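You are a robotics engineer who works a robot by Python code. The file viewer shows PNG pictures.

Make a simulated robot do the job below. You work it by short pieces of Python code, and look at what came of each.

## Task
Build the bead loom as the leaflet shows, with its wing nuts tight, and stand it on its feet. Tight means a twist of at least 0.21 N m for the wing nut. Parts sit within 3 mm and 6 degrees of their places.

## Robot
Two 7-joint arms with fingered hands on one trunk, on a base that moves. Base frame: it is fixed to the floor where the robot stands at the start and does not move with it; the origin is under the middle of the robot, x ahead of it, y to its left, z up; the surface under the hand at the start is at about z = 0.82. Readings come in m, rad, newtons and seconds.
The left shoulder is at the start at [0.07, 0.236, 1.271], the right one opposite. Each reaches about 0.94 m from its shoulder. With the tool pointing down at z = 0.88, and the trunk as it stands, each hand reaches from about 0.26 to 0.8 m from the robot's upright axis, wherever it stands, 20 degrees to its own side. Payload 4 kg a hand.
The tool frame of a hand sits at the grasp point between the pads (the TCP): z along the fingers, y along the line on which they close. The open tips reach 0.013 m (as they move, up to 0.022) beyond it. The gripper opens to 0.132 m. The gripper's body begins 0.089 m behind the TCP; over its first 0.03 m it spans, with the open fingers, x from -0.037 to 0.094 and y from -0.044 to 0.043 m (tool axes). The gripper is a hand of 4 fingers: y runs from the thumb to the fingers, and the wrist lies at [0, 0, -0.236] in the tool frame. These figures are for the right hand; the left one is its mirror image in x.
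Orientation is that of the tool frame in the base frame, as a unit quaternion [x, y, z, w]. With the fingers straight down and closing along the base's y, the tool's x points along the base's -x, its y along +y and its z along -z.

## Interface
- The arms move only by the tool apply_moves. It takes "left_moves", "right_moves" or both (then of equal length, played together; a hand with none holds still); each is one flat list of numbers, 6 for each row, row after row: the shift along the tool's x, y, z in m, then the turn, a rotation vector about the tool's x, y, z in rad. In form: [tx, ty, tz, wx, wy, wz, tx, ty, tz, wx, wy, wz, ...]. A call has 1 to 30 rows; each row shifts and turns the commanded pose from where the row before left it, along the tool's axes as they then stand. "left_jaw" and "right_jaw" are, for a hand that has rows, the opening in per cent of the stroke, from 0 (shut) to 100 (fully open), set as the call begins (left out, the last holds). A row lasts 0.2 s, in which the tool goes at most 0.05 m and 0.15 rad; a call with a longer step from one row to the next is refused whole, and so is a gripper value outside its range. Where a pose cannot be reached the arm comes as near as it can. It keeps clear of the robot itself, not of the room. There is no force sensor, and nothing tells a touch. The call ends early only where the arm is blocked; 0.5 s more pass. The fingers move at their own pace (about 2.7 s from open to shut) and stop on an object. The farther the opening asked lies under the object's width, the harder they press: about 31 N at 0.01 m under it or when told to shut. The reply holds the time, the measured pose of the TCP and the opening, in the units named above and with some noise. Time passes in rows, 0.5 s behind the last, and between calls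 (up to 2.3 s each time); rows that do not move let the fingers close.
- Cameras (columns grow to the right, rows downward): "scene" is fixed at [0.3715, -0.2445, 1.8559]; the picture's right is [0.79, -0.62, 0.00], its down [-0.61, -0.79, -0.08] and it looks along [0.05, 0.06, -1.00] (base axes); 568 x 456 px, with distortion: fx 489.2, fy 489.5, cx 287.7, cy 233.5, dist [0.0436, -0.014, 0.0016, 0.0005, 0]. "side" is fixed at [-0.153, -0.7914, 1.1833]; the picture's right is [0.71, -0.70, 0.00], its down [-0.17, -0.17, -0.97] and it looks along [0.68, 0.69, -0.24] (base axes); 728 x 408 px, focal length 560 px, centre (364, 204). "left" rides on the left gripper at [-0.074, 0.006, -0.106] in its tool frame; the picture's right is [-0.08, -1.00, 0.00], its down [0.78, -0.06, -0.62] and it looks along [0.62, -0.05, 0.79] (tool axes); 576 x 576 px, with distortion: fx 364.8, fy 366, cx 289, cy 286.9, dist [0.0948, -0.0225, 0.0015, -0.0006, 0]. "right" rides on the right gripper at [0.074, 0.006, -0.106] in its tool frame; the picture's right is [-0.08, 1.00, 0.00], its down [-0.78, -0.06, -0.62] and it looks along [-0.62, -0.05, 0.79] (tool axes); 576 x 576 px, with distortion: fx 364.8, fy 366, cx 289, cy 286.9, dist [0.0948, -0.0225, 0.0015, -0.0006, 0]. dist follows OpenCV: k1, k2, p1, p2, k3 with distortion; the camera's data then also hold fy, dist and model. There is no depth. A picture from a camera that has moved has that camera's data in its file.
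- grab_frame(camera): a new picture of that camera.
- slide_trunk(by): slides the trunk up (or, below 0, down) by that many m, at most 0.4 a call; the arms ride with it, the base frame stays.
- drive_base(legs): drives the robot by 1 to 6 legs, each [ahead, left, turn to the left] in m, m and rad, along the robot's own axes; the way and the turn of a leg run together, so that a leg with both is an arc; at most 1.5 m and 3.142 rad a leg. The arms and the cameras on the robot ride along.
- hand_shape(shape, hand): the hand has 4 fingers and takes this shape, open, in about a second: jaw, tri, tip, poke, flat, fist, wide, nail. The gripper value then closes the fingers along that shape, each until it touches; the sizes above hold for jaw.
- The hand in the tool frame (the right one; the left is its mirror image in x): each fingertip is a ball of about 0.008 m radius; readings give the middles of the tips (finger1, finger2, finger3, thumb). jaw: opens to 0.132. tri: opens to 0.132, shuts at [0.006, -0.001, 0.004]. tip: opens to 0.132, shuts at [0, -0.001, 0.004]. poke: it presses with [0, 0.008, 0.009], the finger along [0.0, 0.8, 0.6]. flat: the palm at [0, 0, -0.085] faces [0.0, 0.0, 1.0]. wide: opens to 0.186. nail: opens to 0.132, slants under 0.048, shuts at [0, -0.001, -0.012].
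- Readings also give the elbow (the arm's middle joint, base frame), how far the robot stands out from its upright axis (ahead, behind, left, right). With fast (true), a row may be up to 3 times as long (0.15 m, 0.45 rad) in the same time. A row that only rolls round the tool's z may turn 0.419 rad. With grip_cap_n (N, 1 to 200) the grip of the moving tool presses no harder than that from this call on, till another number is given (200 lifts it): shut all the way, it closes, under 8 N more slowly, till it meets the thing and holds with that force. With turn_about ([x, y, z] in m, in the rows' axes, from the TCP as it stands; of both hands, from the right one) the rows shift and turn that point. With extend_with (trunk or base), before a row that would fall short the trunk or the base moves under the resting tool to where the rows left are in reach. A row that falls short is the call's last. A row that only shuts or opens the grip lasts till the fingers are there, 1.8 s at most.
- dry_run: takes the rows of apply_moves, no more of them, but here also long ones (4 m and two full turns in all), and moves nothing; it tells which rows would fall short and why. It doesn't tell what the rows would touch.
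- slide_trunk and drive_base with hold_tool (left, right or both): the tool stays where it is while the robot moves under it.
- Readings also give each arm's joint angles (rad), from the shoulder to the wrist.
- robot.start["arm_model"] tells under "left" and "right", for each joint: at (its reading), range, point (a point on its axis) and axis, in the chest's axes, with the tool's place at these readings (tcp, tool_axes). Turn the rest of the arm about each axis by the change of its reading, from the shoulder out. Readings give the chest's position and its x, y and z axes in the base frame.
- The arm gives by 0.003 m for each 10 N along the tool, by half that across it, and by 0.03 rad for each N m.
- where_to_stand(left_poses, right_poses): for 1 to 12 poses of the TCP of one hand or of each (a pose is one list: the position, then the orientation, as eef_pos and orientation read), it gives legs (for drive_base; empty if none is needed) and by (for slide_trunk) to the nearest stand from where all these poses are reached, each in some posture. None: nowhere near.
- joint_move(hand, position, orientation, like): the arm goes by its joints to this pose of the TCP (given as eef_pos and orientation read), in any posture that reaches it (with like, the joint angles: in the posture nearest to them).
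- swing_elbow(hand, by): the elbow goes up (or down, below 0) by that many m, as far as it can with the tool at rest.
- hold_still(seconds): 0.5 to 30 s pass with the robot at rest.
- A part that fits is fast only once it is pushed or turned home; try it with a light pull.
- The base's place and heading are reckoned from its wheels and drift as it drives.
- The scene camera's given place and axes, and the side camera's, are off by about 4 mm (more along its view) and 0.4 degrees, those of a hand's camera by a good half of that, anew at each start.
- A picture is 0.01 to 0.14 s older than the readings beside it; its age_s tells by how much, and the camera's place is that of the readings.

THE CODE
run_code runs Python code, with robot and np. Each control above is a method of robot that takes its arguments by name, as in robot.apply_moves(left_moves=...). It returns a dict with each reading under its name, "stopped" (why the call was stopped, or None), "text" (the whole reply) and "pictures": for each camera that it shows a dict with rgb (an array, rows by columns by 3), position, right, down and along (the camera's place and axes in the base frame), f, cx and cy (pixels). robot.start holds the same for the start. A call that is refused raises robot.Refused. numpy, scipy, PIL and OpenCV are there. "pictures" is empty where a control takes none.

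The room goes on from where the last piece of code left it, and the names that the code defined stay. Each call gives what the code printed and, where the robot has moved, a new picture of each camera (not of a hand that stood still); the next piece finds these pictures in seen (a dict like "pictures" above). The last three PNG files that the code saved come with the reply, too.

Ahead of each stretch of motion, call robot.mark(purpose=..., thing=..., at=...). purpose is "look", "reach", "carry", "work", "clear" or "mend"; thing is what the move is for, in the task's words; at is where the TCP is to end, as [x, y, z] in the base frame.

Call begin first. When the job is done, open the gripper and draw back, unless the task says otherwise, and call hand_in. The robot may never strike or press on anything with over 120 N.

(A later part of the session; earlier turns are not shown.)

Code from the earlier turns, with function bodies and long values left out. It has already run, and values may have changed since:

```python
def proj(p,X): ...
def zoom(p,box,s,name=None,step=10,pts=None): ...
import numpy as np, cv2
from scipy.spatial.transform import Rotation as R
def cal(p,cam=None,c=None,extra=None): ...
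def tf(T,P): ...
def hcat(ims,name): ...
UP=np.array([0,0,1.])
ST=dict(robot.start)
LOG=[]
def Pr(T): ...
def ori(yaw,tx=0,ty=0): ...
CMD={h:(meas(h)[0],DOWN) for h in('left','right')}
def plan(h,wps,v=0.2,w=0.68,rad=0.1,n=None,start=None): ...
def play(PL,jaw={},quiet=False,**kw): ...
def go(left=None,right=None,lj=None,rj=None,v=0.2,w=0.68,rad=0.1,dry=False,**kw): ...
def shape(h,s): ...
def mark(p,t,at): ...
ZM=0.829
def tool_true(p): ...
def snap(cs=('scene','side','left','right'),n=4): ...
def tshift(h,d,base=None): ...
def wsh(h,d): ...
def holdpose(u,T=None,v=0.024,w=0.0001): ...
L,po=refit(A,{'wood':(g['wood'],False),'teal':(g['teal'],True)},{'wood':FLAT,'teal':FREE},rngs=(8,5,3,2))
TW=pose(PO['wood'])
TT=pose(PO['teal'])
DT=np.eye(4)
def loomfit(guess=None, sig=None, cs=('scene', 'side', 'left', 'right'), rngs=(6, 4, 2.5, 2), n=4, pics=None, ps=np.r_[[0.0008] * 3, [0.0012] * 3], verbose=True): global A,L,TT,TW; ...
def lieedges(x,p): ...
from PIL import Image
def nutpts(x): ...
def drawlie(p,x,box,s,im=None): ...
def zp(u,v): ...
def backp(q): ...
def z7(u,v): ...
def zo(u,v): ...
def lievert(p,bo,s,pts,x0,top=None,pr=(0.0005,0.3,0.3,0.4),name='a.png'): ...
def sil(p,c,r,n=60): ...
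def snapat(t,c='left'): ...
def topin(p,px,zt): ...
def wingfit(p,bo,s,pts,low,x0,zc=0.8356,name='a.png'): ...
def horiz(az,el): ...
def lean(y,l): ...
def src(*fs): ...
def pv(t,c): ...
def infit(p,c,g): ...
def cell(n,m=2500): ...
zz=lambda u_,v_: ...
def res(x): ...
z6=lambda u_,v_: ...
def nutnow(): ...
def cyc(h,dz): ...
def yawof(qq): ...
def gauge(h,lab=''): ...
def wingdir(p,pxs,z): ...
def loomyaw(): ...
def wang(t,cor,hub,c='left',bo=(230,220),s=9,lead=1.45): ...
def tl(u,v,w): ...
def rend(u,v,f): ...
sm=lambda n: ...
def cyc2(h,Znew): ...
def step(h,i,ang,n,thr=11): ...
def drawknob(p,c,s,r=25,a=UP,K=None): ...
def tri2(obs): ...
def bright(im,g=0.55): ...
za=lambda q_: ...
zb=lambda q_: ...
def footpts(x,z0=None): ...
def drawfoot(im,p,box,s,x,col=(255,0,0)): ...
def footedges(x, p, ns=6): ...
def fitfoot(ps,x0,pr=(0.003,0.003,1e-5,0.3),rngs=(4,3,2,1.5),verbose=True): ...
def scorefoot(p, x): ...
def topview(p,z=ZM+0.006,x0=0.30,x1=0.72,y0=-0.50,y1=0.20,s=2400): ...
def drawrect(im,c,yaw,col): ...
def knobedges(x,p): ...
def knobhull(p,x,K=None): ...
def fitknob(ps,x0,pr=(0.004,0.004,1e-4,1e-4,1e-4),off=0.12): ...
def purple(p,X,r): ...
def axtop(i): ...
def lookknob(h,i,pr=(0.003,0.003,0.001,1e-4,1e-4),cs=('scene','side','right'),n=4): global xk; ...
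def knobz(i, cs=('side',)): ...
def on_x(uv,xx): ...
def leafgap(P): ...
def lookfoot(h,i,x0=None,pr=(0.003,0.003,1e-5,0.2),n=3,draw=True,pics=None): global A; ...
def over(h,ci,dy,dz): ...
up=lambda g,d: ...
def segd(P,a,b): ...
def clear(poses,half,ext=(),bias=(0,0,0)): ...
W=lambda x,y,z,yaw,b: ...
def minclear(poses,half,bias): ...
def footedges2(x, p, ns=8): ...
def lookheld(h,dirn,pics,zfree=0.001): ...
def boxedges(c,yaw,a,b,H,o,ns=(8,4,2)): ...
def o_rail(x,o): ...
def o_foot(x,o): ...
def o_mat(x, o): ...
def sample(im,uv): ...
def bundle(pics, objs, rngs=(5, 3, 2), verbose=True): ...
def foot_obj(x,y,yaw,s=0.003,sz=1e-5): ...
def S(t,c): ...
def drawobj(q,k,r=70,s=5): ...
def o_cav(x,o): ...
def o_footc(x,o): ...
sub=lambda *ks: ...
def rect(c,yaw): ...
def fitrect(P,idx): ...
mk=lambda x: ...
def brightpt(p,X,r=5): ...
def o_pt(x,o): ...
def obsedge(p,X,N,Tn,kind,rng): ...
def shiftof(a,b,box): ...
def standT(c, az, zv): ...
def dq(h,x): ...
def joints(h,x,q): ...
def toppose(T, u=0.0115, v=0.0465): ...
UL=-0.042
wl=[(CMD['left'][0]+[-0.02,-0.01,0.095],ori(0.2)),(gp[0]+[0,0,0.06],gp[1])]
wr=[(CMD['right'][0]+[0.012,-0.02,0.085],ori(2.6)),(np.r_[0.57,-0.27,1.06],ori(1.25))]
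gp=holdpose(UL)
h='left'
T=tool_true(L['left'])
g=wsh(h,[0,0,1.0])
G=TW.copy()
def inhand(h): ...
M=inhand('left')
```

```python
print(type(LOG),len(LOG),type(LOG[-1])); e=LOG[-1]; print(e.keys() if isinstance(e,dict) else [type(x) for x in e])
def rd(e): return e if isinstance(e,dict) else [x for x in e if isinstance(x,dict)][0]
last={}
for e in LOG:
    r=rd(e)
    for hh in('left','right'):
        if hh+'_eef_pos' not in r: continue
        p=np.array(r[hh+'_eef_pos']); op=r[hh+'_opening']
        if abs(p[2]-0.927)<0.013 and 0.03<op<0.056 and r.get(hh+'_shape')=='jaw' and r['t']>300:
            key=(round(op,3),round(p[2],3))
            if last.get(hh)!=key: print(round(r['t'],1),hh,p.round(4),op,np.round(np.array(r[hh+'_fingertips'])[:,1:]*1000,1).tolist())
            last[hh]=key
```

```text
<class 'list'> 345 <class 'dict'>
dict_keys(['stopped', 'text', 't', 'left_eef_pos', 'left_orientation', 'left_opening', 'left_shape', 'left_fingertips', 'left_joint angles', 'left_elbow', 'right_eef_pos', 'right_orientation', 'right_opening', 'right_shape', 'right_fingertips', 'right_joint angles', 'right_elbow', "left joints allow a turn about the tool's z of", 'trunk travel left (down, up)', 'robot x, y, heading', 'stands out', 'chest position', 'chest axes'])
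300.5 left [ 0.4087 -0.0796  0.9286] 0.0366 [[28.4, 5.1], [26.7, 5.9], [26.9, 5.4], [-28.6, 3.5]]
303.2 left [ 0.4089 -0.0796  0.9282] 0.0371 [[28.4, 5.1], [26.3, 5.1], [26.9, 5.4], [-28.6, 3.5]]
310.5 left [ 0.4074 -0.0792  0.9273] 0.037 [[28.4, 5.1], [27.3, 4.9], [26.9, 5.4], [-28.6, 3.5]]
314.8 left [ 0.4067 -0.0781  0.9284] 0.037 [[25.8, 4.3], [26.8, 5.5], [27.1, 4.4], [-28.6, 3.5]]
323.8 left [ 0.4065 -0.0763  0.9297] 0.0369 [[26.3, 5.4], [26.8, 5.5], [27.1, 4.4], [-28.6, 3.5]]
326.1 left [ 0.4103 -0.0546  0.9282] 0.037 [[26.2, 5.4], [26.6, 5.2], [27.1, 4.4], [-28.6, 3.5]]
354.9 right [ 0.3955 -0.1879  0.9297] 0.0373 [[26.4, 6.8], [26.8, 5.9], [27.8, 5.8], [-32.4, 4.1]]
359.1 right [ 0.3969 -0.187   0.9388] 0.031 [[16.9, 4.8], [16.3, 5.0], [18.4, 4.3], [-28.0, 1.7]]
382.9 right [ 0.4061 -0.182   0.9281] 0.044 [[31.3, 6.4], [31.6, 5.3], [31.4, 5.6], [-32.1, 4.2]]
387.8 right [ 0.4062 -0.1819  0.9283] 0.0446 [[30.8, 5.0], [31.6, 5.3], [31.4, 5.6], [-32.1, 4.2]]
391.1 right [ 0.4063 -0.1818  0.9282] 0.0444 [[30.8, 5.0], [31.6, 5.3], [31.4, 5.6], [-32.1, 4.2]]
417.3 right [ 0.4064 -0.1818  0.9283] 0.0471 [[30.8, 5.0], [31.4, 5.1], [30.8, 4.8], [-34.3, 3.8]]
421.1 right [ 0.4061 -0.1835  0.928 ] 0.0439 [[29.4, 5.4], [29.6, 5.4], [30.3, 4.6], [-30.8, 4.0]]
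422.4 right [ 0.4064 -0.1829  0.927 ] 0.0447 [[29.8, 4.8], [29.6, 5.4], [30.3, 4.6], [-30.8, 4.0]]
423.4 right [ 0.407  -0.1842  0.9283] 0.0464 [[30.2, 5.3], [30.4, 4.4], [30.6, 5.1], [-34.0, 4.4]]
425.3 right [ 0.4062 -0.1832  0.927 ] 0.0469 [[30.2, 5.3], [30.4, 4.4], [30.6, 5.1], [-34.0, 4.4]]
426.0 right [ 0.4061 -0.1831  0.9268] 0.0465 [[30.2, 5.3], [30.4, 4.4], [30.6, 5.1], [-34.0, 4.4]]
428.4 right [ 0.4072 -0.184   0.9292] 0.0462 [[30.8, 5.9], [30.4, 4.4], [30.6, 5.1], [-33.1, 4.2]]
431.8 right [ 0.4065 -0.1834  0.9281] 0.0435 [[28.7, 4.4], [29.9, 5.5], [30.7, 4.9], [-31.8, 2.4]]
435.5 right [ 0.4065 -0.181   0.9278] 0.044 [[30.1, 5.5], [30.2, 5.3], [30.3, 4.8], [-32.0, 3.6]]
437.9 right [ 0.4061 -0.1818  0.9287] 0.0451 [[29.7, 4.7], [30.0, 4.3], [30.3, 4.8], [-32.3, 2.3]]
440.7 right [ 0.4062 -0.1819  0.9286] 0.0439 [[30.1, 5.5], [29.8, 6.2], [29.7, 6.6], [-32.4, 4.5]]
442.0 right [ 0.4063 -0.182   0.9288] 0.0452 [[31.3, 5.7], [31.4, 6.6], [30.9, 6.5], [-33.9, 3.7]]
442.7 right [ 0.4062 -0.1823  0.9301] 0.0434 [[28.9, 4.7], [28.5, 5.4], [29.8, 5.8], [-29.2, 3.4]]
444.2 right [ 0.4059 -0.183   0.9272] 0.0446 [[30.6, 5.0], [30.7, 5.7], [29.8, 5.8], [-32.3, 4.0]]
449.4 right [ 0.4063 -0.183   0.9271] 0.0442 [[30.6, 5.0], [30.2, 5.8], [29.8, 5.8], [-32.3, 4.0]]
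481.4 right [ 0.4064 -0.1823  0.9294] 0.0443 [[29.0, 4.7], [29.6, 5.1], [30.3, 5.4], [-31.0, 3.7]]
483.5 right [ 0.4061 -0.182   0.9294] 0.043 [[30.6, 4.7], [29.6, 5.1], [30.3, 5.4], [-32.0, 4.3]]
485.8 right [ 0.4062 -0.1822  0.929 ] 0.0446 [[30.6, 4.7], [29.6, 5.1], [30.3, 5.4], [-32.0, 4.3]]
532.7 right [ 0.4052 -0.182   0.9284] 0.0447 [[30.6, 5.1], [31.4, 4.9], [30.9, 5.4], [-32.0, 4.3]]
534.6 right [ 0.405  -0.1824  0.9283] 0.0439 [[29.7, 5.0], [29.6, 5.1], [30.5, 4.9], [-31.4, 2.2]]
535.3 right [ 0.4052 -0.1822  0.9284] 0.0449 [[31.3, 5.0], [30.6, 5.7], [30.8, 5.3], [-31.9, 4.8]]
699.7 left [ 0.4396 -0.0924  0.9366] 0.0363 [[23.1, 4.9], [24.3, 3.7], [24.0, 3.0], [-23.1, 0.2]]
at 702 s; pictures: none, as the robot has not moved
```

```python
def toppose(T,u=0.030,v=0.036,flip=True):
    G=np.eye(4); G[:3,:3]=np.array([[-1,0,0],[0,0,-1],[0,-1,0]]) if flip else np.array([[1,0,0],[0,0,-1],[0,1,0]]); G[:3,3]=[u,v,-0.0489]; return Pr(T@G)
def yawof(q): m=q.as_matrix(); return np.arctan2(-m[1,0],-m[0,0])
gp=holdpose(-0.003); pre=[(gp[0]+[0,0,0.02],gp[1]),gp]
for az,c,zv in((-0.35,(0.58,-0.085),0.92),(-0.3,(0.60,-0.085),0.92),(-0.25,(0.61,-0.06),0.91),(-0.2,(0.62,-0.06),0.90),(-0.15,(0.62,-0.04),0.90),(-0.3,(0.61,-0.13),0.90),(-0.35,(0.60,-0.15),0.90),(-0.2,(0.62,-0.12),0.89)):
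    Tz=standT(c,az,zv); hp=holdpose(-0.003,Tz); mid=(gp[0]+[0.005,0,0.035],gp[1])
    x=plan('left',[mid,hp],rad=0.03,n=16,start=gp); back=plan('left',[tshift('left',[0,0,-0.04],hp)],n=3,start=hp)
    tp=toppose(Tz); y=yawof(tp[1])
    xr_=plan('right',[(np.r_[0.57,-0.25,1.06],ori(0.2)),(np.r_[0.575,-0.2,1.06],ori(-0.9)),(tp[0]+[0,0,0.08],tp[1]),tp],n=14)
    J=joints('right',xr_,np.array(ST['right_joint angles']))
    print(az,c,zv,'L:',dq('left',pre+x+back)[:105],'\n     R: yaw %.2f'%y,J[-1].round(2),dq('right',xr_)[:120])
```

```text
-0.35 (0.58, -0.085) 0.92 L: left hand would fall short: row 15, 16, 17, 18, 19, 20, 21 (row 15: joint 2, 5 at its end (1 is at the sh 
     R: yaw -1.92 [ 1.66  0.4  -1.72  1.48 -1.47  0.09  3.    0.35] every row is in reach
-0.3 (0.6, -0.085) 0.92 L: left hand would fall short: row 15, 16, 17, 18, 19, 20, 21 (row 15: joint 2, 5 at its end (1 is at the sh 
     R: yaw -1.87 [ 1.74  0.34 -1.87  1.4  -1.36  0.2   2.92  0.  ] every row is in reach
-0.25 (0.61, -0.06) 0.91 L: left hand would fall short: row 15, 16, 17, 18, 19, 20, 21 (row 15: joint 2, 5 at its end (1 is at the sh 
     R: yaw -1.82 [ 1.71  0.26 -1.87  1.29 -1.36  0.2   2.86  0.  ] every row is in reach
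-0.2 (0.62, -0.06) 0.9 L: left hand would fall short: row 15, 16, 17, 18, 19, 20, 21 (row 15: joint 2, 5 at its end (1 is at the sh 
     R: yaw -1.77 [ 1.69  0.23 -1.87  1.22 -1.35  0.2   2.76  0.  ] every row is in reach
-0.15 (0.62, -0.04) 0.9 L: left hand would fall short: row 14, 15, 16, 17, 18, 19, 20, 21 (row 14: joint 2, 5 at its end (1 is at th 
     R: yaw -1.72 [ 1.69  0.18 -1.87  1.17 -1.35  0.21  2.72  0.  ] every row is in reach
-0.3 (0.61, -0.13) 0.9 L: every row is in reach 
     R: yaw -1.87 [ 1.7   0.42 -1.87  1.38 -1.35  0.17  2.82  0.  ] every row is in reach
-0.35 (0.6, -0.15) 0.9 L: every row is in reach 
     R: yaw -1.92 [ 1.71  0.49 -1.88  1.45 -1.35  0.15  2.88  0.  ] every row is in reach
-0.2 (0.62, -0.12) 0.89 L: left hand would fall short: row 15, 16, 17, 18, 19, 20, 21 (row 15: joint 2, 5 at its end (1 is at the sh 
     R: yaw -1.77 [ 1.68  0.37 -1.89  1.29 -1.33  0.18  2.69  0.  ] every row is in reach
at 702 s; pictures: scene, side
```

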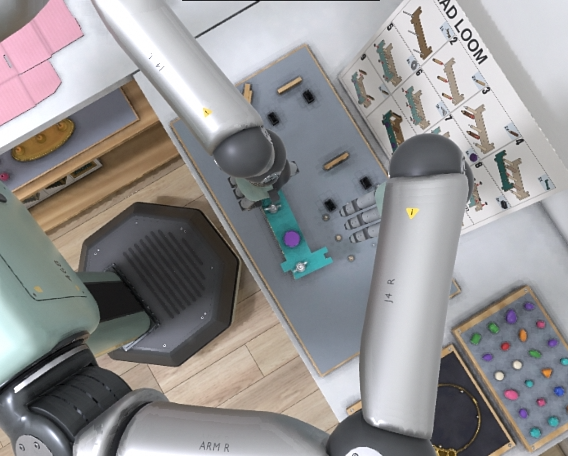

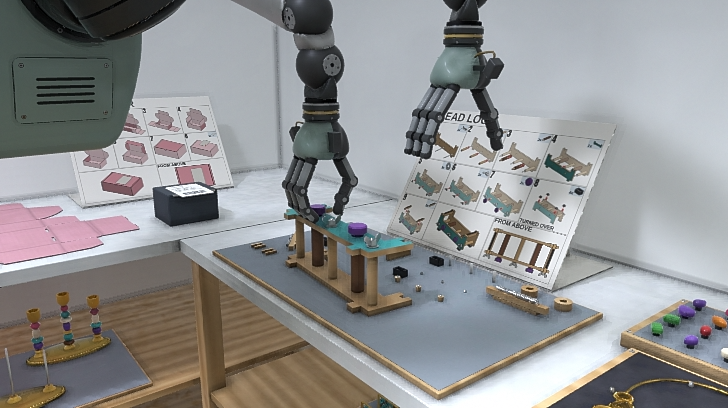

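```python
UL=-0.003; h='left'
gp=holdpose(UL,w=-0.0026); T=tool_true(L[h]); off=T[:3,3]-CMD[h][0]; print(off)
q=gp[1]*R.from_rotvec([-0.04,0,0]); print('thumb z',q.apply([0,-0.033,0])[2])
g=(gp[0]-np.r_[off[:2],0.0013],q); p0=CMD[h][0]
mark('mend','loom',g[0].tolist())
mix=lambda a,dz:(np.r_[(p0+(g[0]-p0)*a)[:2],p0[2]+dz],q)
play({h:[mix(0.1,0.002),mix(0.5,0.002),mix(0.95,-0.002),mix(1,-0.013),g]},{h:0.062},grip_cap_n=30)
loomfit(sig=[0.001,0.001,0.0002,0.001,0.001,0.005],cs=('scene','side','left'),verbose=False)
T=tool_true(L['left']); print('tips in loom',(tf(np.linalg.inv(TT)@T,np.array(ST['left_fingertips']))*1000).round(1).tolist())
```

```text
[-0.0004  0.0009  0.0014]
thumb z -0.0013365044614127403
t 703.0 rows 5
left pos [ 0.4311 -0.1321  0.924 ] err mm [-0.2  0.   1.1] rot err mrad [-0.6 -0.7 -0.3] open 0.0612 j [ 1.79 -0.2  -1.93  1.5  -1.18  0.28 -0.08]
tips in loom [[-24.9, -13.8, -5.4], [-2.3, -14.2, -4.7], [21.6, -15.2, -4.9], [-2.2, 64.9, -7.5]]
at 703 s; pictures: scene, left, side
```

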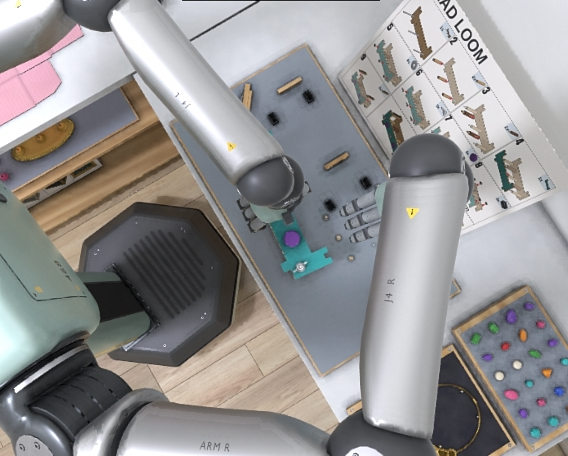

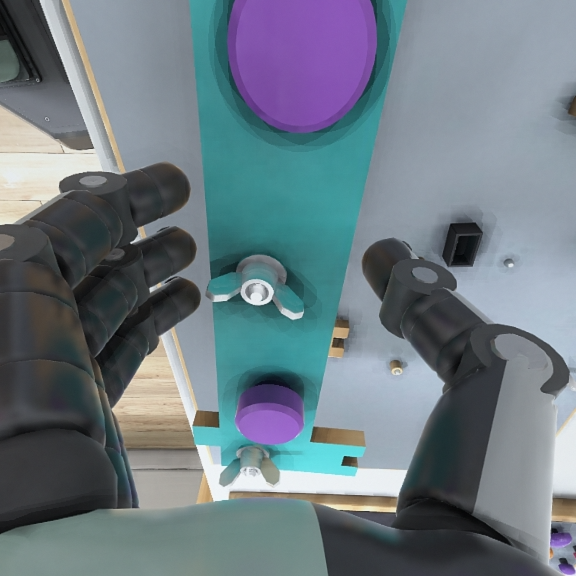

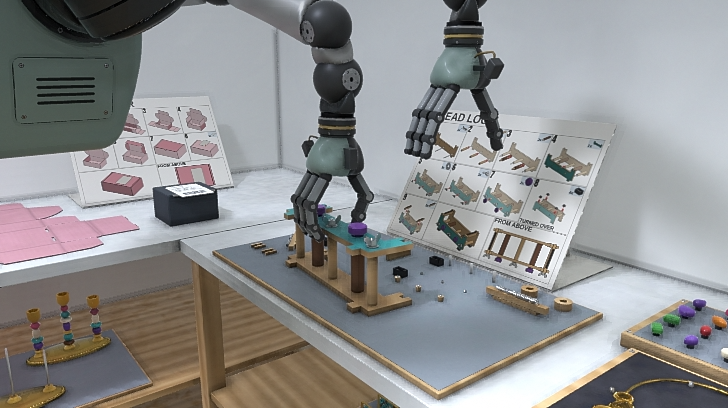

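```python
g=wsh(h,[0.4,0,-1.3])
play({h:[g,g]},{h:0.044},grip_cap_n=15)
def tipsin(h,cs=('scene','side','left'),**kw):
    loomfit(cs=cs,verbose=False,**kw); T=tool_true(L[h]); print('tips in loom',(tf(np.linalg.inv(TT)@T,np.array(ST[h+'_fingertips']))*1000).round(1).tolist(),'loom',TW[:3,3].round(4),'u',TW[:3,0].round(3),'w',TW[:3,2].round(3),'open',ST[h+'_opening'])
tipsin(h,sig=[0.001,0.001,0.0002,0.001,0.001,0.005]); print(ST['left_fingertips'])
```

```text
t 703.8 rows 2
left pos [ 0.4323 -0.1322  0.9235] err mm [ 0.6 -0.1  1.9] rot err mrad [-0.6 -0.7 -0.3] open 0.0481 j [ 1.79 -0.2  -1.93  1.5  -1.18  0.28 -0.08]
tips in loom [[-25.6, -7.0, -7.2], [-2.9, -7.0, -6.6], [20.0, -7.5, -6.6], [-2.6, 59.4, -8.4]] loom [ 0.407  -0.1289  0.8379] u [-0.221 -0.975 -0.   ] w [-0.001 -0.     1.   ] open 0.0481
[[-0.023, 0.0319, 0.0055], [-0.0003, 0.0319, 0.0049], [0.0226, 0.0324, 0.005], [0.0001, -0.0345, 0.004]]
at 704 s; pictures: scene, left, side
```

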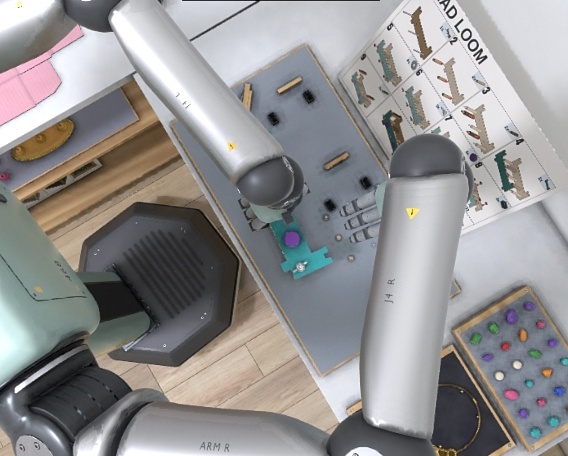

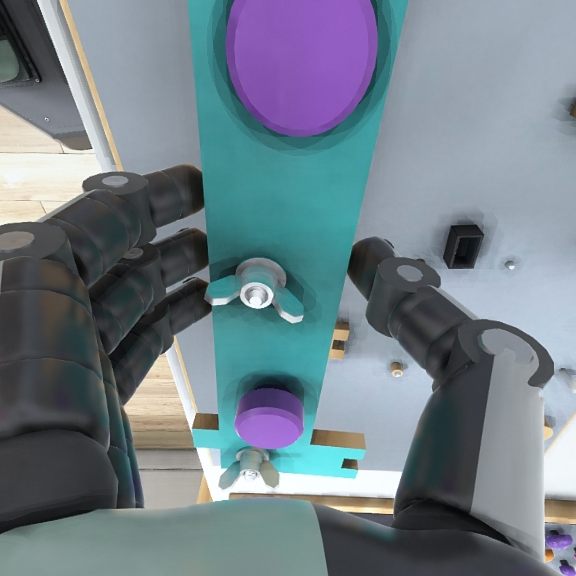

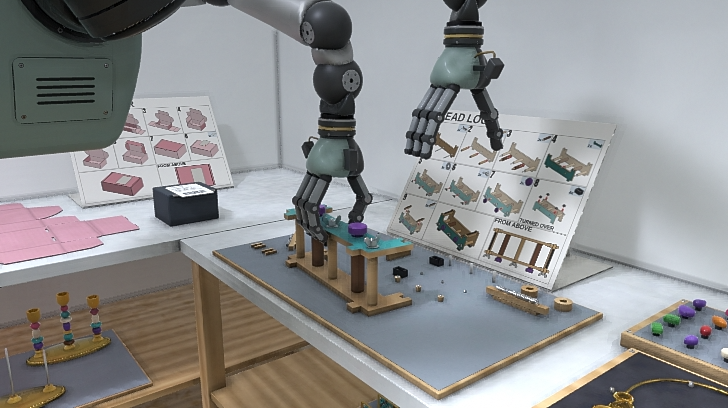

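```python
mark('carry','loom',(CMD[h][0]+[0,0,0.015]).tolist())
play({h:[CMD[h],wsh(h,[0,0,3]),wsh(h,[0,0,9]),wsh(h,[0,0,15])]})
G=TW.copy(); G[2,3]+=0.012
tipsin(h,cs=('scene','side','left','right'),guess=G,sig=[0.003,0.003,0.006,0.05,0.05,0.02],rngs=(9,6,4,2.5,2)); print(ST['left_fingertips'])
```

```text
t 705.1 rows 4
left pos [ 0.433  -0.1305  0.9374] err mm [1.3 1.6 0.8] rot err mrad [-2.1 -2.  -0.3] open 0.0417 j [ 1.82 -0.2  -1.91  1.51 -1.2   0.3  -0.08]
tips in loom [[-25.3, -3.5, 8.9], [-1.5, -2.9, 8.8], [21.0, -4.1, 8.0], [-3.2, 55.2, 9.0]] loom [ 0.4072 -0.1285  0.8377] u [-0.221 -0.975  0.   ] w [0. 0. 1.] open 0.0417
[[-0.0228, 0.0293, 0.0046], [0.001, 0.0287, 0.0047], [0.0235, 0.0298, 0.0056], [-0.0007, -0.0294, 0.0023]]
at 705 s; pictures: scene, left, side
```

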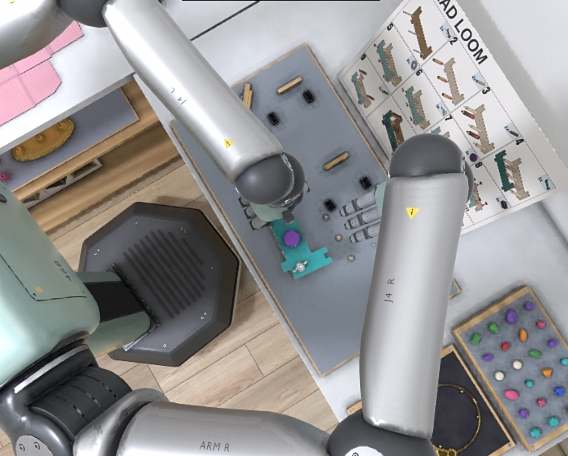

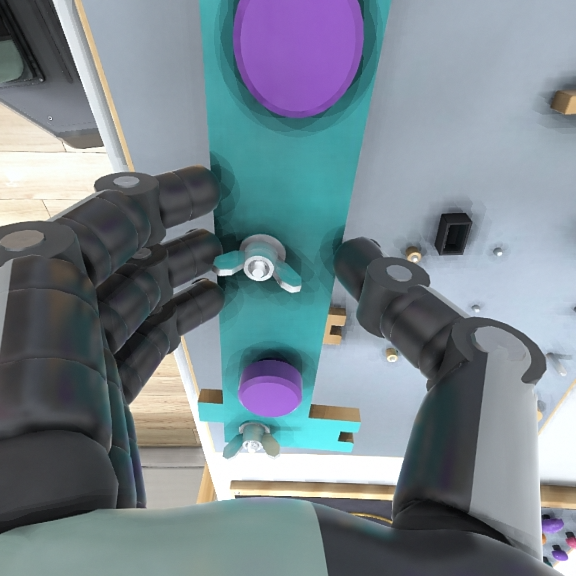

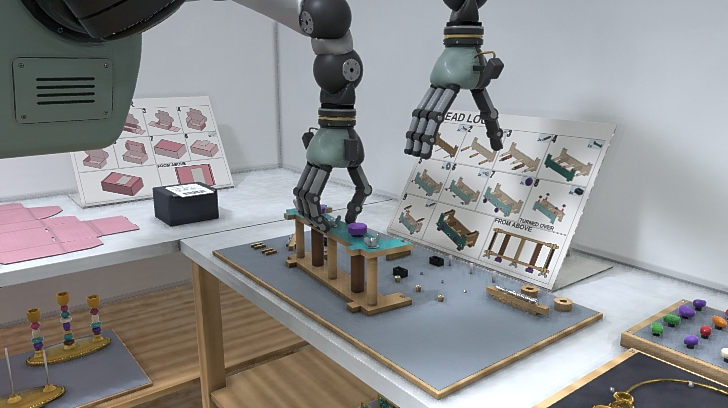

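```python
last={}
for r in LOG:
    for hh in('left','right'):
        if hh+'_eef_pos' not in r: continue
        p=np.array(r[hh+'_eef_pos']); op=r[hh+'_opening']
        if r['t']<262:
            key=(round(op,2),tuple((p/0.004).round()))
            if last.get(hh)!=key: print(round(r['t'],1),hh[0],r.get(hh+'_shape'),p.round(3),op,np.round(np.array(r[hh+'_fingertips'])[[1,3],1:]*1000,1).ravel().tolist(),R.from_quat(r[hh+'_orientation']).apply([0,0,1]).round(1))
            last[hh]=key
```

```text
, 5.4, -75.8, 3.7] [-0.1 -0.4 -0.9]
100.0 r tip [ 0.559 -0.22   0.99 ] 0.0001 [6.0, 6.3, -8.1, 4.8] [-0.2  0.2 -1. ]
100.9 r jaw [ 0.559 -0.22   0.991] 0.1313 [70.8, 6.5, -69.6, 5.9] [-0.2  0.2 -1. ]
104.3 r jaw [ 0.598 -0.258  0.883] 0.0316 [23.0, 5.1, -26.1, 3.5] [-0.2  0.2 -1. ]
105.8 l jaw [0.498 0.103 0.965] 0.1318 [74.3, 5.4, -75.8, 3.7] [-0.1 -0.4 -0.9]
105.8 r jaw [ 0.593 -0.254  0.855] 0.0317 [23.0, 5.1, -26.1, 3.5] [-0.2  0.2 -1. ]
107.3 r jaw [ 0.593 -0.254  0.855] 0.0184 [16.2, 5.5, -18.3, 2.5] [-0.2  0.2 -1. ]
108.7 r jaw [ 0.591 -0.254  0.886] 0.0176 [16.2, 5.5, -18.3, 2.5] [-0.2  0.2 -1. ]
113.7 r jaw [ 0.562 -0.251  1.02 ] 0.0176 [16.2, 4.5, -19.0, 3.6] [ 0.9  0.4 -0.4]
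118.6 l jaw [0.498 0.104 0.965] 0.1318 [74.3, 5.4, -75.8, 3.7] [-0.1 -0.4 -0.9]
118.6 r jaw [ 0.389 -0.207  0.887] 0.0174 [15.9, 3.8, -19.0, 3.6] [ 1.  -0.1 -0. ]
119.5 r jaw [ 0.393 -0.207  0.882] 0.0174 [15.9, 3.8, -19.0, 3.6] [ 1.  -0.1 -0. ]
120.9 r jaw [ 0.392 -0.208  0.871] 0.0178 [15.9, 3.8, -19.0, 3.6] [ 1.  -0.1 -0. ]
122.3 r jaw [ 0.392 -0.208  0.871] 0.0369 [26.2, 5.3, -27.6, 2.6] [ 1.  -0.1 -0. ]
127.7 r jaw [ 0.566 -0.306  1.059] 0.0369 [26.2, 5.3, -27.6, 2.6] [ 0.9  0.3 -0.3]
131.5 l jaw [0.498 0.103 0.964] 0.1318 [74.3, 5.4, -75.8, 3.7] [-0.1 -0.4 -0.9]
131.5 r jaw [ 0.602 -0.447  0.952] 0.0369 [26.2, 5.3, -27.6, 2.6] [-0.  0. -1.]
133.2 r jaw [ 0.604 -0.447  0.899] 0.0369 [26.2, 5.3, -27.6, 2.6] [-0.  0. -1.]
134.7 r jaw [ 0.604 -0.447  0.899] 0.0141 [18.7, 5.3, -19.8, 4.4] [-0.  0. -1.]
135.6 r jaw [ 0.603 -0.446  0.904] 0.0078 [17.9, 6.4, -17.2, 4.7] [-0.  0. -1.]
139.2 r jaw [ 0.601 -0.449  0.938] 0.0079 [20.4, 6.3, -14.7, 2.8] [-0.  0. -1.]
143.4 l jaw [0.498 0.103 0.965] 0.1318 [74.3, 5.4, -75.8, 3.7] [-0.1 -0.4 -0.9]
143.4 r jaw [ 0.514 -0.204  0.967] 0.0074 [18.2, 4.3, -15.6, 3.0] [ 0.  0. -1.]
147.0 r jaw [ 0.407 -0.076  0.912] 0.0074 [18.2, 4.3, -15.6, 3.0] [ 0.   0.1 -1. ]
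148.1 r jaw [ 0.41  -0.077  0.908] 0.0074 [18.2, 4.3, -15.6, 3.0] [ 0.  0. -1.]
149.5 r jaw [ 0.41  -0.075  0.898] 0.0074 [18.2, 4.3, -15.6, 3.0] [ 0.  0. -1.]
151.2 r jaw [ 0.41  -0.075  0.898] 0.0383 [29.3, 5.5, -28.1, 3.5] [ 0.  0. -1.]
152.7 r jaw [ 0.408 -0.078  0.967] 0.0368 [26.1, 4.7, -28.1, 3.5] [ 0.  0. -1.]
155.8 r jaw [ 0.521 -0.268  0.875] 0.0612 [39.7, 4.8, -39.8, 3.0] [-0.2  0.  -1. ]
157.1 r jaw [ 0.519 -0.266  0.849] 0.0558 [36.0, 4.6, -37.9, 3.1] [-0.1  0.  -1. ]
157.9 l jaw [0.498 0.103 0.965] 0.1318 [74.3, 5.4, -75.8, 3.7] [-0.1 -0.4 -0.9]
157.9 r jaw [ 0.52  -0.265  0.847] 0.0476 [31.9, 5.3, -31.4, 3.3] [-0.1  0.  -1. ]
158.9 l jaw [0.498 0.102 0.965] 0.1318 [74.3, 5.4, -75.8, 3.7] [-0.1 -0.4 -0.9]
160.2 r jaw [ 0.517 -0.266  0.858] 0.0449 [29.4, 4.6, -31.4, 3.3] [-0.1  0.  -1. ]
162.4 r jaw [ 0.499 -0.246  0.973] 0.0448 [29.4, 4.6, -31.4, 3.3] [ 0.1 -0.  -1. ]
166.2 r jaw [ 0.46  -0.204  0.976] 0.0439 [29.9, 6.2, -31.4, 3.3] [-0.   0.1 -1. ]
169.9 r jaw [ 0.401 -0.141  0.959] 0.0439 [29.9, 6.2, -31.4, 3.3] [-0.1  0.  -1. ]
170.8 r jaw [ 0.4   -0.14   0.954] 0.0439 [29.9, 6.2, -31.4, 3.3] [-0.1  0.  -1. ]
171.7 l jaw [0.498 0.103 0.965] 0.1318 [74.3, 5.4, -75.8, 3.7] [-0.1 -0.4 -0.9]
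171.7 r jaw [ 0.401 -0.138  0.953] 0.0439 [29.9, 6.2, -31.4, 3.3] [-0.1  0.  -1. ]
173.2 l jaw [0.498 0.103 0.965] 0.1318 [74.3, 5.4, -75.8, 3.7] [-0.1 -0.4 -0.9]
173.2 r jaw [ 0.402 -0.14   0.945] 0.0452 [29.9, 5.3, -31.4, 3.3] [-0.1  0.  -1. ]
174.3 r jaw [ 0.401 -0.14   0.938] 0.0452 [29.9, 5.3, -31.4, 3.3] [-0.1  0.  -1. ]
175.5 r jaw [ 0.402 -0.14   0.93 ] 0.0451 [29.9, 5.3, -31.4, 3.3] [-0.1  0.  -1. ]
176.9 r jaw [ 0.402 -0.14   0.929] 0.0649 [40.8, 5.2, -42.7, 3.8] [-0.1  0.  -1. ]
178.1 r jaw [ 0.402 -0.149  0.979] 0.0647 [40.8, 5.2, -43.0, 4.3] [-0.1  0.  -1. ]
179.0 r nail [ 0.402 -0.149  0.979] 0.131 [74.0, 5.2, -74.4, 4.7] [-0.1  0.  -1. ]
183.9 l nail [0.388 0.062 0.852] 0.0301 [22.0, -10.5, -24.6, -12.5] [-0. -0. -1.]
183.9 r nail [ 0.496 -0.462  0.85 ] 0.0298 [21.8, -11.4, -23.1, -11.9] [-0.  0. -1.]
184.8 l nail [0.39  0.063 0.832] 0.0301 [22.0, -10.5, -24.6, -12.5] [-0. -0. -1.]
184.8 r nail [ 0.495 -0.462  0.833] 0.0298 [21.8, -11.4, -23.1, -11.9] [-0.  0. -1.]
185.7 l nail [0.39  0.063 0.827] 0.0302 [22.0, -10.5, -24.6, -12.5] [-0. -0. -1.]
185.7 r nail [ 0.496 -0.461  0.828] 0.0298 [21.8, -11.4, -23.1, -11.9] [-0.  0. -1.]
187.4 l nail [0.389 0.062 0.827] 0.0107 [12.7, -10.9, -15.3, -12.3] [-0. -0. -1.]
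187.4 r nail [ 0.495 -0.462  0.828] 0.0088 [11.8, -9.8, -18.3, -12.0] [-0.  0. -1.]
188.5 l nail [0.391 0.063 0.852] 0.0105 [12.7, -10.9, -15.3, -12.3] [-0. -0. -1.]
188.5 r nail [ 0.494 -0.462  0.851] 0.0087 [11.8, -9.8, -18.3, -12.0] [-0.  0. -1.]
192.7 l nail [ 0.408 -0.02   0.942] 0.0105 [12.7, -10.9, -15.3, -12.3] [ 0.  0. -1.]
192.7 r nail [ 0.376 -0.262  0.943] 0.0087 [11.8, -9.8, -18.3, -12.0] [-0.  0. -1.]
193.3 l nail [ 0.408 -0.02   0.939] 0.0105 [12.7, -10.9, -15.3, -12.3] [-0.  0. -1.]
193.3 r nail [ 0.377 -0.258  0.939] 0.0087 [11.8, -9.8, -18.3, -12.0] [-0.  0. -1.]
194.8 l nail [ 0.409 -0.019  0.927] 0.0101 [12.7, -10.9, -15.3, -12.3] [-0.  0. -1.]
194.8 r nail [ 0.376 -0.259  0.928] 0.0073 [9.2, -11.6, -16.4, -12.8] [-0.  0. -1.]
197.7 l nail [ 0.414 -0.018  0.964] 0.0278 [22.0, -9.6, -24.8, -11.7] [ 0.  0. -1.]
197.7 r nail [ 0.378 -0.268  0.972] 0.0278 [21.7, -10.2, -23.9, -11.9] [-0.  0. -1.]
198.6 r tip [ 0.378 -0.268  0.972] 0.1308 [72.0, 6.2, -73.1, 4.6] [-0.  0. -1.]
204.1 l nail [0.422 0.076 0.975] 0.0278 [22.0, -9.6, -24.8, -11.7] [-0.1 -0.4 -0.9]
204.1 r nail [ 0.646 -0.081  0.842] 0.0302 [21.7, -10.5, -24.1, -12.8] [-0.  0. -1.]
205.1 l nail [0.422 0.077 0.976] 0.0278 [22.0, -9.6, -24.8, -11.7] [-0.1 -0.4 -0.9]
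205.1 r nail [ 0.646 -0.08   0.828] 0.0296 [21.7, -10.5, -24.1, -12.8] [-0.  0. -1.]
207.8 r nail [ 0.645 -0.08   0.828] 0.0003 [3.9, -13.3, -9.5, -13.6] [-0.  0. -1.]
208.8 r nail [ 0.646 -0.081  0.85 ] 0.0 [4.5, -11.9, -9.5, -13.6] [-0.  0. -1.]
210.5 r nail [ 0.646 -0.082  0.827] 0.0285 [21.4, -11.8, -24.1, -13.3] [-0.  0. -1.]
211.3 l nail [0.423 0.077 0.974] 0.0278 [22.0, -9.6, -24.8, -11.7] [-0.1 -0.4 -0.9]
211.3 r nail [ 0.648 -0.081  0.826] 0.0194 [16.0, -11.4, -20.2, -11.9] [ 0.  0. -1.]
212.4 r nail [ 0.646 -0.08   0.848] 0.0094 [10.9, -11.5, -18.1, -12.4] [-0.  0. -1.]
216.7 r nail [ 0.392 -0.139  0.94 ] 0.0094 [10.9, -11.5, -18.1, -12.4] [-0.  0. -1.]
218.6 r nail [ 0.393 -0.141  0.929] 0.0093 [11.1, -9.9, -18.1, -12.4] [-0.  0. -1.]
221.2 r nail [ 0.393 -0.149  0.975] 0.028 [21.6, -11.4, -22.5, -12.2] [-0.  0. -1.]
222.1 r tip [ 0.393 -0.149  0.975] 0.1312 [71.8, 5.5, -73.2, 4.7] [-0.  0. -1.]
227.2 r tip [ 0.382 -0.409  0.865] 0.0149 [15.7, 5.4, -16.8, 4.0] [-0.  0. -1.]
228.3 r tip [ 0.382 -0.413  0.846] 0.0149 [15.7, 5.4, -16.8, 4.0] [-0.  0. -1.]
229.8 r tip [ 0.382 -0.413  0.846] 0.0003 [7.1, 4.8, -8.9, 2.8] [-0.  0. -1.]
231.3 r tip [ 0.382 -0.412  0.88 ] 0.0003 [7.1, 4.8, -8.9, 2.8] [-0.  0. -1.]
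234.4 r tip [ 0.37  -0.266  0.961] 0.0002 [7.1, 4.8, -8.9, 2.8] [ 0.  -0.1 -1. ]
235.1 r tip [ 0.369 -0.267  0.957] 0.0002 [7.1, 4.8, -8.9, 2.8] [ 0.  -0.1 -1. ]
235.9 r tip [ 0.369 -0.266  0.953] 0.0002 [7.1, 4.8, -8.9, 2.8] [ 0.  -0.1 -1. ]
236.6 r tip [ 0.368 -0.268  0.951] 0.0002 [7.1, 4.8, -8.9, 2.8] [ 0.  -0.1 -1. ]
237.7 r tip [ 0.37  -0.267  0.947] 0.0002 [7.1, 4.8, -8.9, 2.8] [ 0.  -0.1 -1. ]
239.7 r tip [ 0.369 -0.262  0.947] 0.0005 [7.1, 4.8, -8.2, 3.3] [-0.  -0.1 -1. ]
240.6 l jaw [0.424 0.076 0.975] 0.129 [73.1, 5.8, -71.7, 3.6] [-0.1 -0.4 -0.9]
243.6 l jaw [ 0.41  -0.08   0.927] 0.0653 [41.0, 4.7, -43.2, 4.4] [-0.1  0.  -1. ]
243.6 r tip [ 0.369 -0.262  0.947] 0.0005 [7.1, 4.8, -9.5, 3.0] [-0.  -0.1 -1. ]
245.8 l jaw [ 0.409 -0.079  0.928] 0.0439 [29.5, 5.0, -30.8, 3.0] [-0.1  0.  -1. ]
246.9 r tip [ 0.369 -0.262  0.948] 0.0 [3.9, 3.2, -6.0, 2.2] [-0.  -0.1 -1. ]
250.5 r tip [ 0.383 -0.273  0.948] 0.0 [8.2, 5.9, -0.5, -0.6] [ 0.1  0.  -1. ]
257.1 r tip [ 0.377 -0.27   0.971] 0.0 [5.5, 6.0, -0.5, 0.0] [-0.  0. -1.]
258.0 r jaw [ 0.376 -0.271  0.972] 0.1309 [64.6, 8.0, -68.2, 6.9] [-0.  0. -1.]
at 705 s; pictures: none, as the robot has not moved
```

```python
A0=snap(('scene',),4); ps=cal(A0['scene'])
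e1=np.array([np.cos(-0.118),np.sin(-0.118),0]); e2=np.array([-e1[1],e1[0],0]); c0=np.r_[0.70,0.1148,ZM]
for s_ in(0.03,0.08,0.42,0.5):
    ds=np.arange(0.30,0.37,0.002); C=sample(ps['rgb'],proj(ps,c0-e2*s_-e1*ds[:,None])); print(s_,[(round(d,3),int(c[0]-c[2])) for d,c in zip(ds,C) if c[0]-c[2]>10][:6])
def LT(P,az,th,lift=0.0):
    vh=np.array([np.cos(az),np.sin(az),0]); u=np.array([np.sin(az),-np.cos(az),0]); v=vh*np.cos(th)+UP*np.sin(th); w=np.cross(u,v)
    T=np.eye(4); T[:3,0]=u; T[:3,1]=v; T[:3,2]=w; T[:3,3]=np.r_[P,ZM+lift]+v*0.014+w*0.0978; return T
az0=np.arctan2(TT[1,1],TT[0,1]); P0=tf(TT,[0,-0.014,0])[:2]; print(az0,P0,(LT(P0,az0,0)-TT)[:3,3])
WH=-0.011
def tippath(P1,az1,th0=0.80,op=0.062):
    W1=[]; 
    for th,a in((0.0,0.0),(0.06,0.08),(0.16,0.3),(0.28,0.6),(0.40,0.87),(0.53,1.0),(0.66,1.0),(th0,1.0)):
        W1.append(holdpose(-0.001,LT(P0+(np.array(P1)-P0)*a,az0+(az1-az0)*a,th,0.002 if 0<th<0.5 else 0),w=WH))
    q=W1[-1][1]; ball=np.array([0,op/2+0.0075,0.005]); W2=[]
    for th in np.linspace(th0+0.13,np.pi/2,6):
        B=tf(LT(P1,az1,th),[-0.001,-0.006,-0.015]); B[2]=max(B[2],ZM+0.012); W2.append((B-q.apply(ball),q))
    vh=np.array([np.cos(az1),np.sin(az1),0]); W3=[(W2[-1][0]-vh*0.015,q),(W2[-1][0]-vh*0.03+[0,0,0.002],q)]
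    return W1,W2,W3
for az1,P1 in((-0.2,(0.463,-0.13)),(-0.35,(0.47,-0.13)),(-0.5,(0.48,-0.13)),(-0.7,(0.49,-0.14))):
    W1,W2,W3=tippath(P1,az1); x=W1+W2+W3; J=joints('left',x,np.array(ST['left_joint angles']))
    print(az1,'err',J[:,7].round(0),J[7,:7].round(2),J[-1,:7].round(2),x[-1][0].round(3),dq('left',x)[:170])
```

```text
0.03 [(np.float64(0.33), 13), (np.float64(0.332), 32), (np.float64(0.334), 32), (np.float64(0.336), 19), (np.float64(0.348), 15), (np.float64(0.35), 32)]
0.08 [(np.float64(0.33), 12), (np.float64(0.332), 31), (np.float64(0.334), 32), (np.float64(0.336), 18), (np.float64(0.35), 18), (np.float64(0.352), 29)]
0.42 [(np.float64(0.33), 12), (np.float64(0.332), 31), (np.float64(0.334), 33), (np.float64(0.336), 19), (np.float64(0.35), 18), (np.float64(0.352), 28)]
0.5 [(np.float64(0.332), 27), (np.float64(0.334), 32), (np.float64(0.336), 17), (np.float64(0.35), 18), (np.float64(0.352), 28), (np.float64(0.354), 33)]
-0.2232130956071344 [ 0.3936 -0.1254] [ 0.     -0.      0.0003]
-0.2 err [ 0.  0.  0.  0.  0.  0.  0.  2.  4.  7. 10. 11. 13. 13. 21. 28.] [ 1.74 -0.4  -2.07  1.94 -1.47 -0.72  0.71] [ 1.62 -0.4  -2.15  1.99 -1.47 -0.82  0.77] [ 0.375 -0.111  0.874] left hand would fall short: row 10, 12, 15, 16 (row 10: joint 2, 5 at its end (1 is at the shoulder); short by 0.011 m and 0.0 rad; another posture of the arm reaches the
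-0.35 err [0. 0. 0. 0. 0. 0. 0. 0. 0. 0. 0. 0. 0. 0. 0. 3.] [ 1.82 -0.33 -2.14  2.03 -1.24 -0.79  0.51] [ 1.63 -0.4  -2.2   2.06 -1.47 -0.92  0.74] [ 0.386 -0.098  0.874] every row is in reach
-0.5 err [0. 0. 0. 0. 0. 0. 0. 0. 0. 0. 0. 0. 0. 0. 0. 0.] [ 1.8  -0.14 -2.15  2.08 -0.99 -0.88  0.09] [ 1.66 -0.21 -2.23  2.13 -1.16 -1.04  0.31] [ 0.402 -0.086  0.874] every row is in reach
-0.7 err [0. 0. 0. 0. 0. 0. 0. 0. 0. 0. 0. 0. 0. 0. 0. 0.] [ 1.79  0.05 -2.21  2.09 -0.55 -0.84 -0.52] [ 1.71  0.06 -2.36  2.17 -0.38 -1.01 -0.62] [ 0.422 -0.082  0.874] every row is in reach
at 705 s; pictures: scene, side
```

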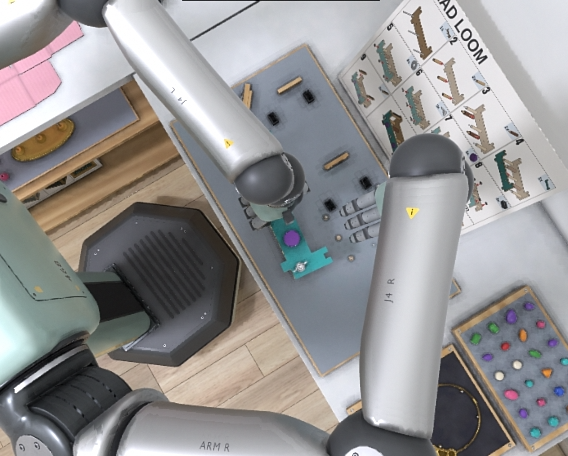

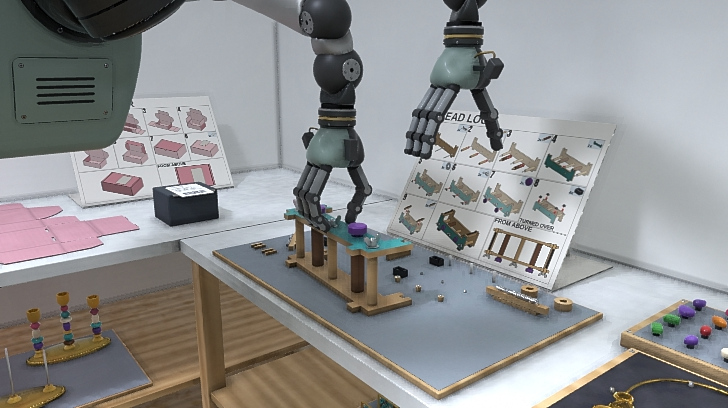

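```python
AZ1=-0.42; P1=(0.485,-0.125)
obs3=[(0.506,-0.204,0.012),(0.501,-0.253,0.012),(0.494,-0.304,0.012),(0.521,-0.178,0.012),(0.520,-0.201,0.012),(0.568,-0.117,0.013),(0.567,-0.125,0.013),(0.540,0.019,0.012),(0.554,0.017,0.012),(0.478,0.042,0.01)]
def under(T):
    out=[]
    for x_,y_,hh in obs3:
        X=tf(np.linalg.inv(T),[x_,y_,ZM+hh]); u,v,w=X; vmax=0.078 if abs(u)>0.104 else 0.048
        d=np.linalg.norm([max(abs(u)-0.14,0),max(v-vmax,-v,0),max(-0.0978-w,w,0)]); out.append(d)
    return round(min(out)*1000,1),int(np.argmin(out))
print([(th,under(LT(P0+(np.array(P1)-P0)*a,az0+(AZ1-az0)*a,th))) for th,a in((0,0),(0.06,0.08),(0.11,0.19),(0.16,0.3),(0.22,0.45),(0.28,0.6),(0.40,0.87),(0.53,1),(1.57,1))])
W1,W2,W3=tippath(P1,AZ1); print(dq('left',W1+W2+W3))
OFF=np.array([0.0005,0.0005,0.0013]); g=(W1[0][0]-OFF,W1[0][1]); h='left'
mark('mend','loom',g[0].tolist())
play({h:[(CMD[h][0],g[1]),(g[0]+[0,0,0.018],g[1]),(g[0]+[0,0,0.007],g[1]),g]},{h:0.060},grip_cap_n=20)
play({h:[g]},{h:0.040},grip_cap_n=15)
tipsin(h,sig=[0.002,0.002,0.001,0.01,0.01,0.01]); print(ST['left_fingertips'])
```

```text
[(0, (np.float64(38.2), 7)), (0.06, (np.float64(34.5), 7)), (0.11, (np.float64(32.7), 7)), (0.16, (np.float64(31.3), 2)), (0.22, (np.float64(25.9), 2)), (0.28, (np.float64(21.7), 0)), (0.4, (np.float64(12.6), 0)), (0.53, (np.float64(15.6), 0)), (1.57, (np.float64(10.5), 9))]
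every row is in reach
t 706.2 rows 4
left pos [ 0.4306 -0.1311  0.9154] err mm [0.2 2.2 0.9] rot err mrad [1.6 1.2 0.6] open 0.059 j [ 1.79 -0.21 -1.95  1.53 -1.15  0.23 -0.04]
t 707.9 rows 1
left pos [ 0.4305 -0.131   0.9154] err mm [0.1 2.3 0.9] rot err mrad [ 2.8 -0.3  0.6] open 0.0377 j [ 1.79 -0.21 -1.95  1.53 -1.15  0.23 -0.04]
tips in loom [[-23.2, -0.8, -16.5], [0.2, -0.5, -16.6], [22.2, -0.8, -15.5], [0.2, 52.2, -13.3]] loom [ 0.4051 -0.1276  0.8387] u [-0.217 -0.976  0.001] w [ 0.014 -0.002  1.   ] open 0.0377
[[-0.0234, 0.0263, 0.005], [0.0, 0.0259, 0.0051], [0.022, 0.0261, 0.004], [-0.0003, -0.0268, 0.0028]]
at 709 s; pictures: scene, left, side
```

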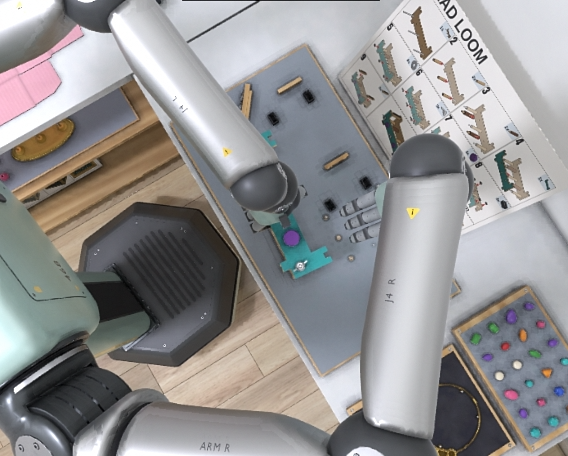

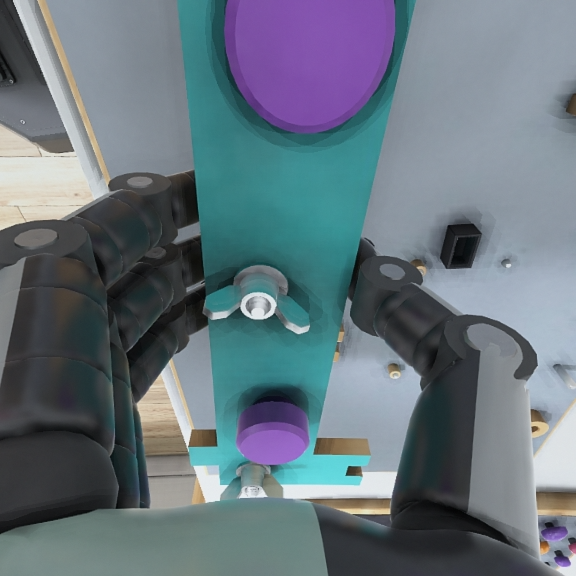

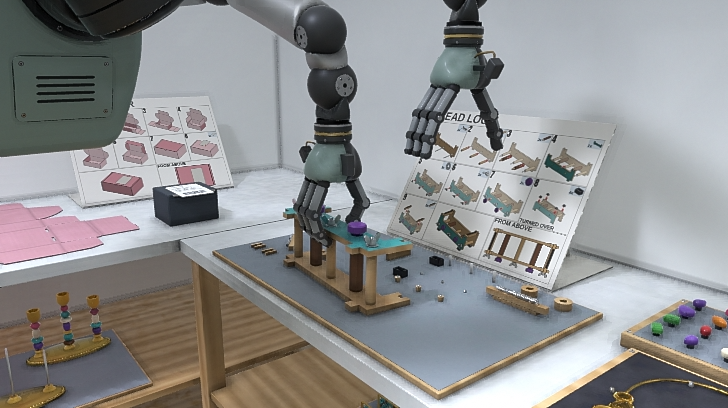

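```python
Wc=lambda Ws,dz=0:[(p-OFF+[0,0,dz],q) for p,q in Ws]
mark('carry','loom',W1[-1][0].tolist())
go(left=Wc(W1[1:4],0.001),v=0.07,w=0.3,rad=0.01)
a=0.6; G=LT(P0+(np.array(P1)-P0)*a,az0+(AZ1-az0)*a,0.28,0.002)@np.linalg.inv(DT)
def state(G,h='left',cs=('scene','side','left','right')):
    tipsin(h,cs=cs,guess=G,sig=[0.004,0.006,0.006,0.08,0.03,0.03],rngs=(10,7,4,2.5,2))
    print('theta %.3f az %.3f'%(np.arctan2(TT[2,1],TT[2,2]),np.arctan2(TT[0,0],-TT[1,0])),'tab heights',[round((tf(TT,[u,-0.014,w])[2]-ZM)*1000,1) for w in(-0.0978,0) for u in(-0.11,0.11)],'pivot',tf(TT,[0,-0.014,-0.0978])[:2].round(4))
state(G)
```

```text
t 710.5 rows 6
left pos [ 0.4607 -0.1269  0.9255] err mm [0.6 2.  0.9] rot err mrad [-5.3  0.2  1.8] open 0.04 j [ 1.84 -0.15 -1.98  1.73 -1.07 -0.09 -0.04]
tips in loom [[-29.7, -2.3, -14.3], [-6.5, -1.9, -13.6], [15.5, -0.6, -13.8], [-7.7, 56.5, -9.9]] loom [ 0.4528 -0.1332  0.8389] u [-0.342 -0.94   0.001] w [-0.222  0.082  0.972] open 0.04
theta 0.239 az -0.349 tab heights [np.float64(-2.3), np.float64(-2.0), np.float64(92.8), np.float64(93.0)] pivot [ 0.442  -0.1293]
at 712 s; pictures: scene, left, side
```

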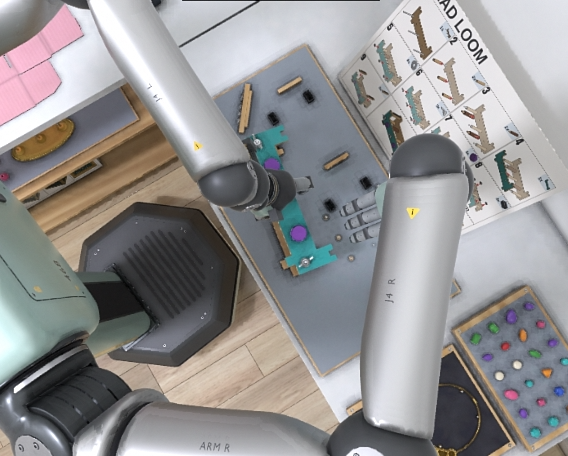

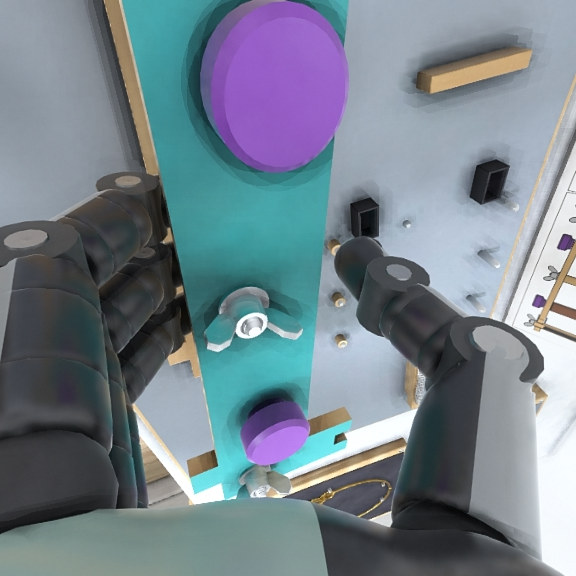

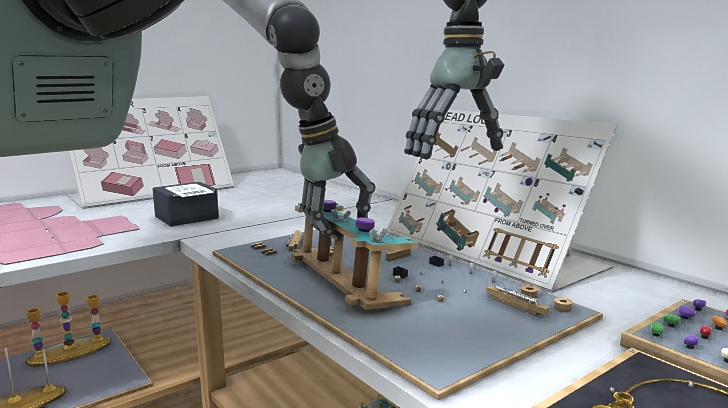

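```python
A0=snap(n=4)
hcat([zoom(A0['side'],(270,150,450,330),5,None,20),zoom(A0['scene'],(220,110,380,290),5,None,20)],'a.png')
Image.fromarray(A0['right']['rgb']).resize((1152,1152)).save('b.png')
```

```text
at 715 s; pictures: a.png, b.png
```

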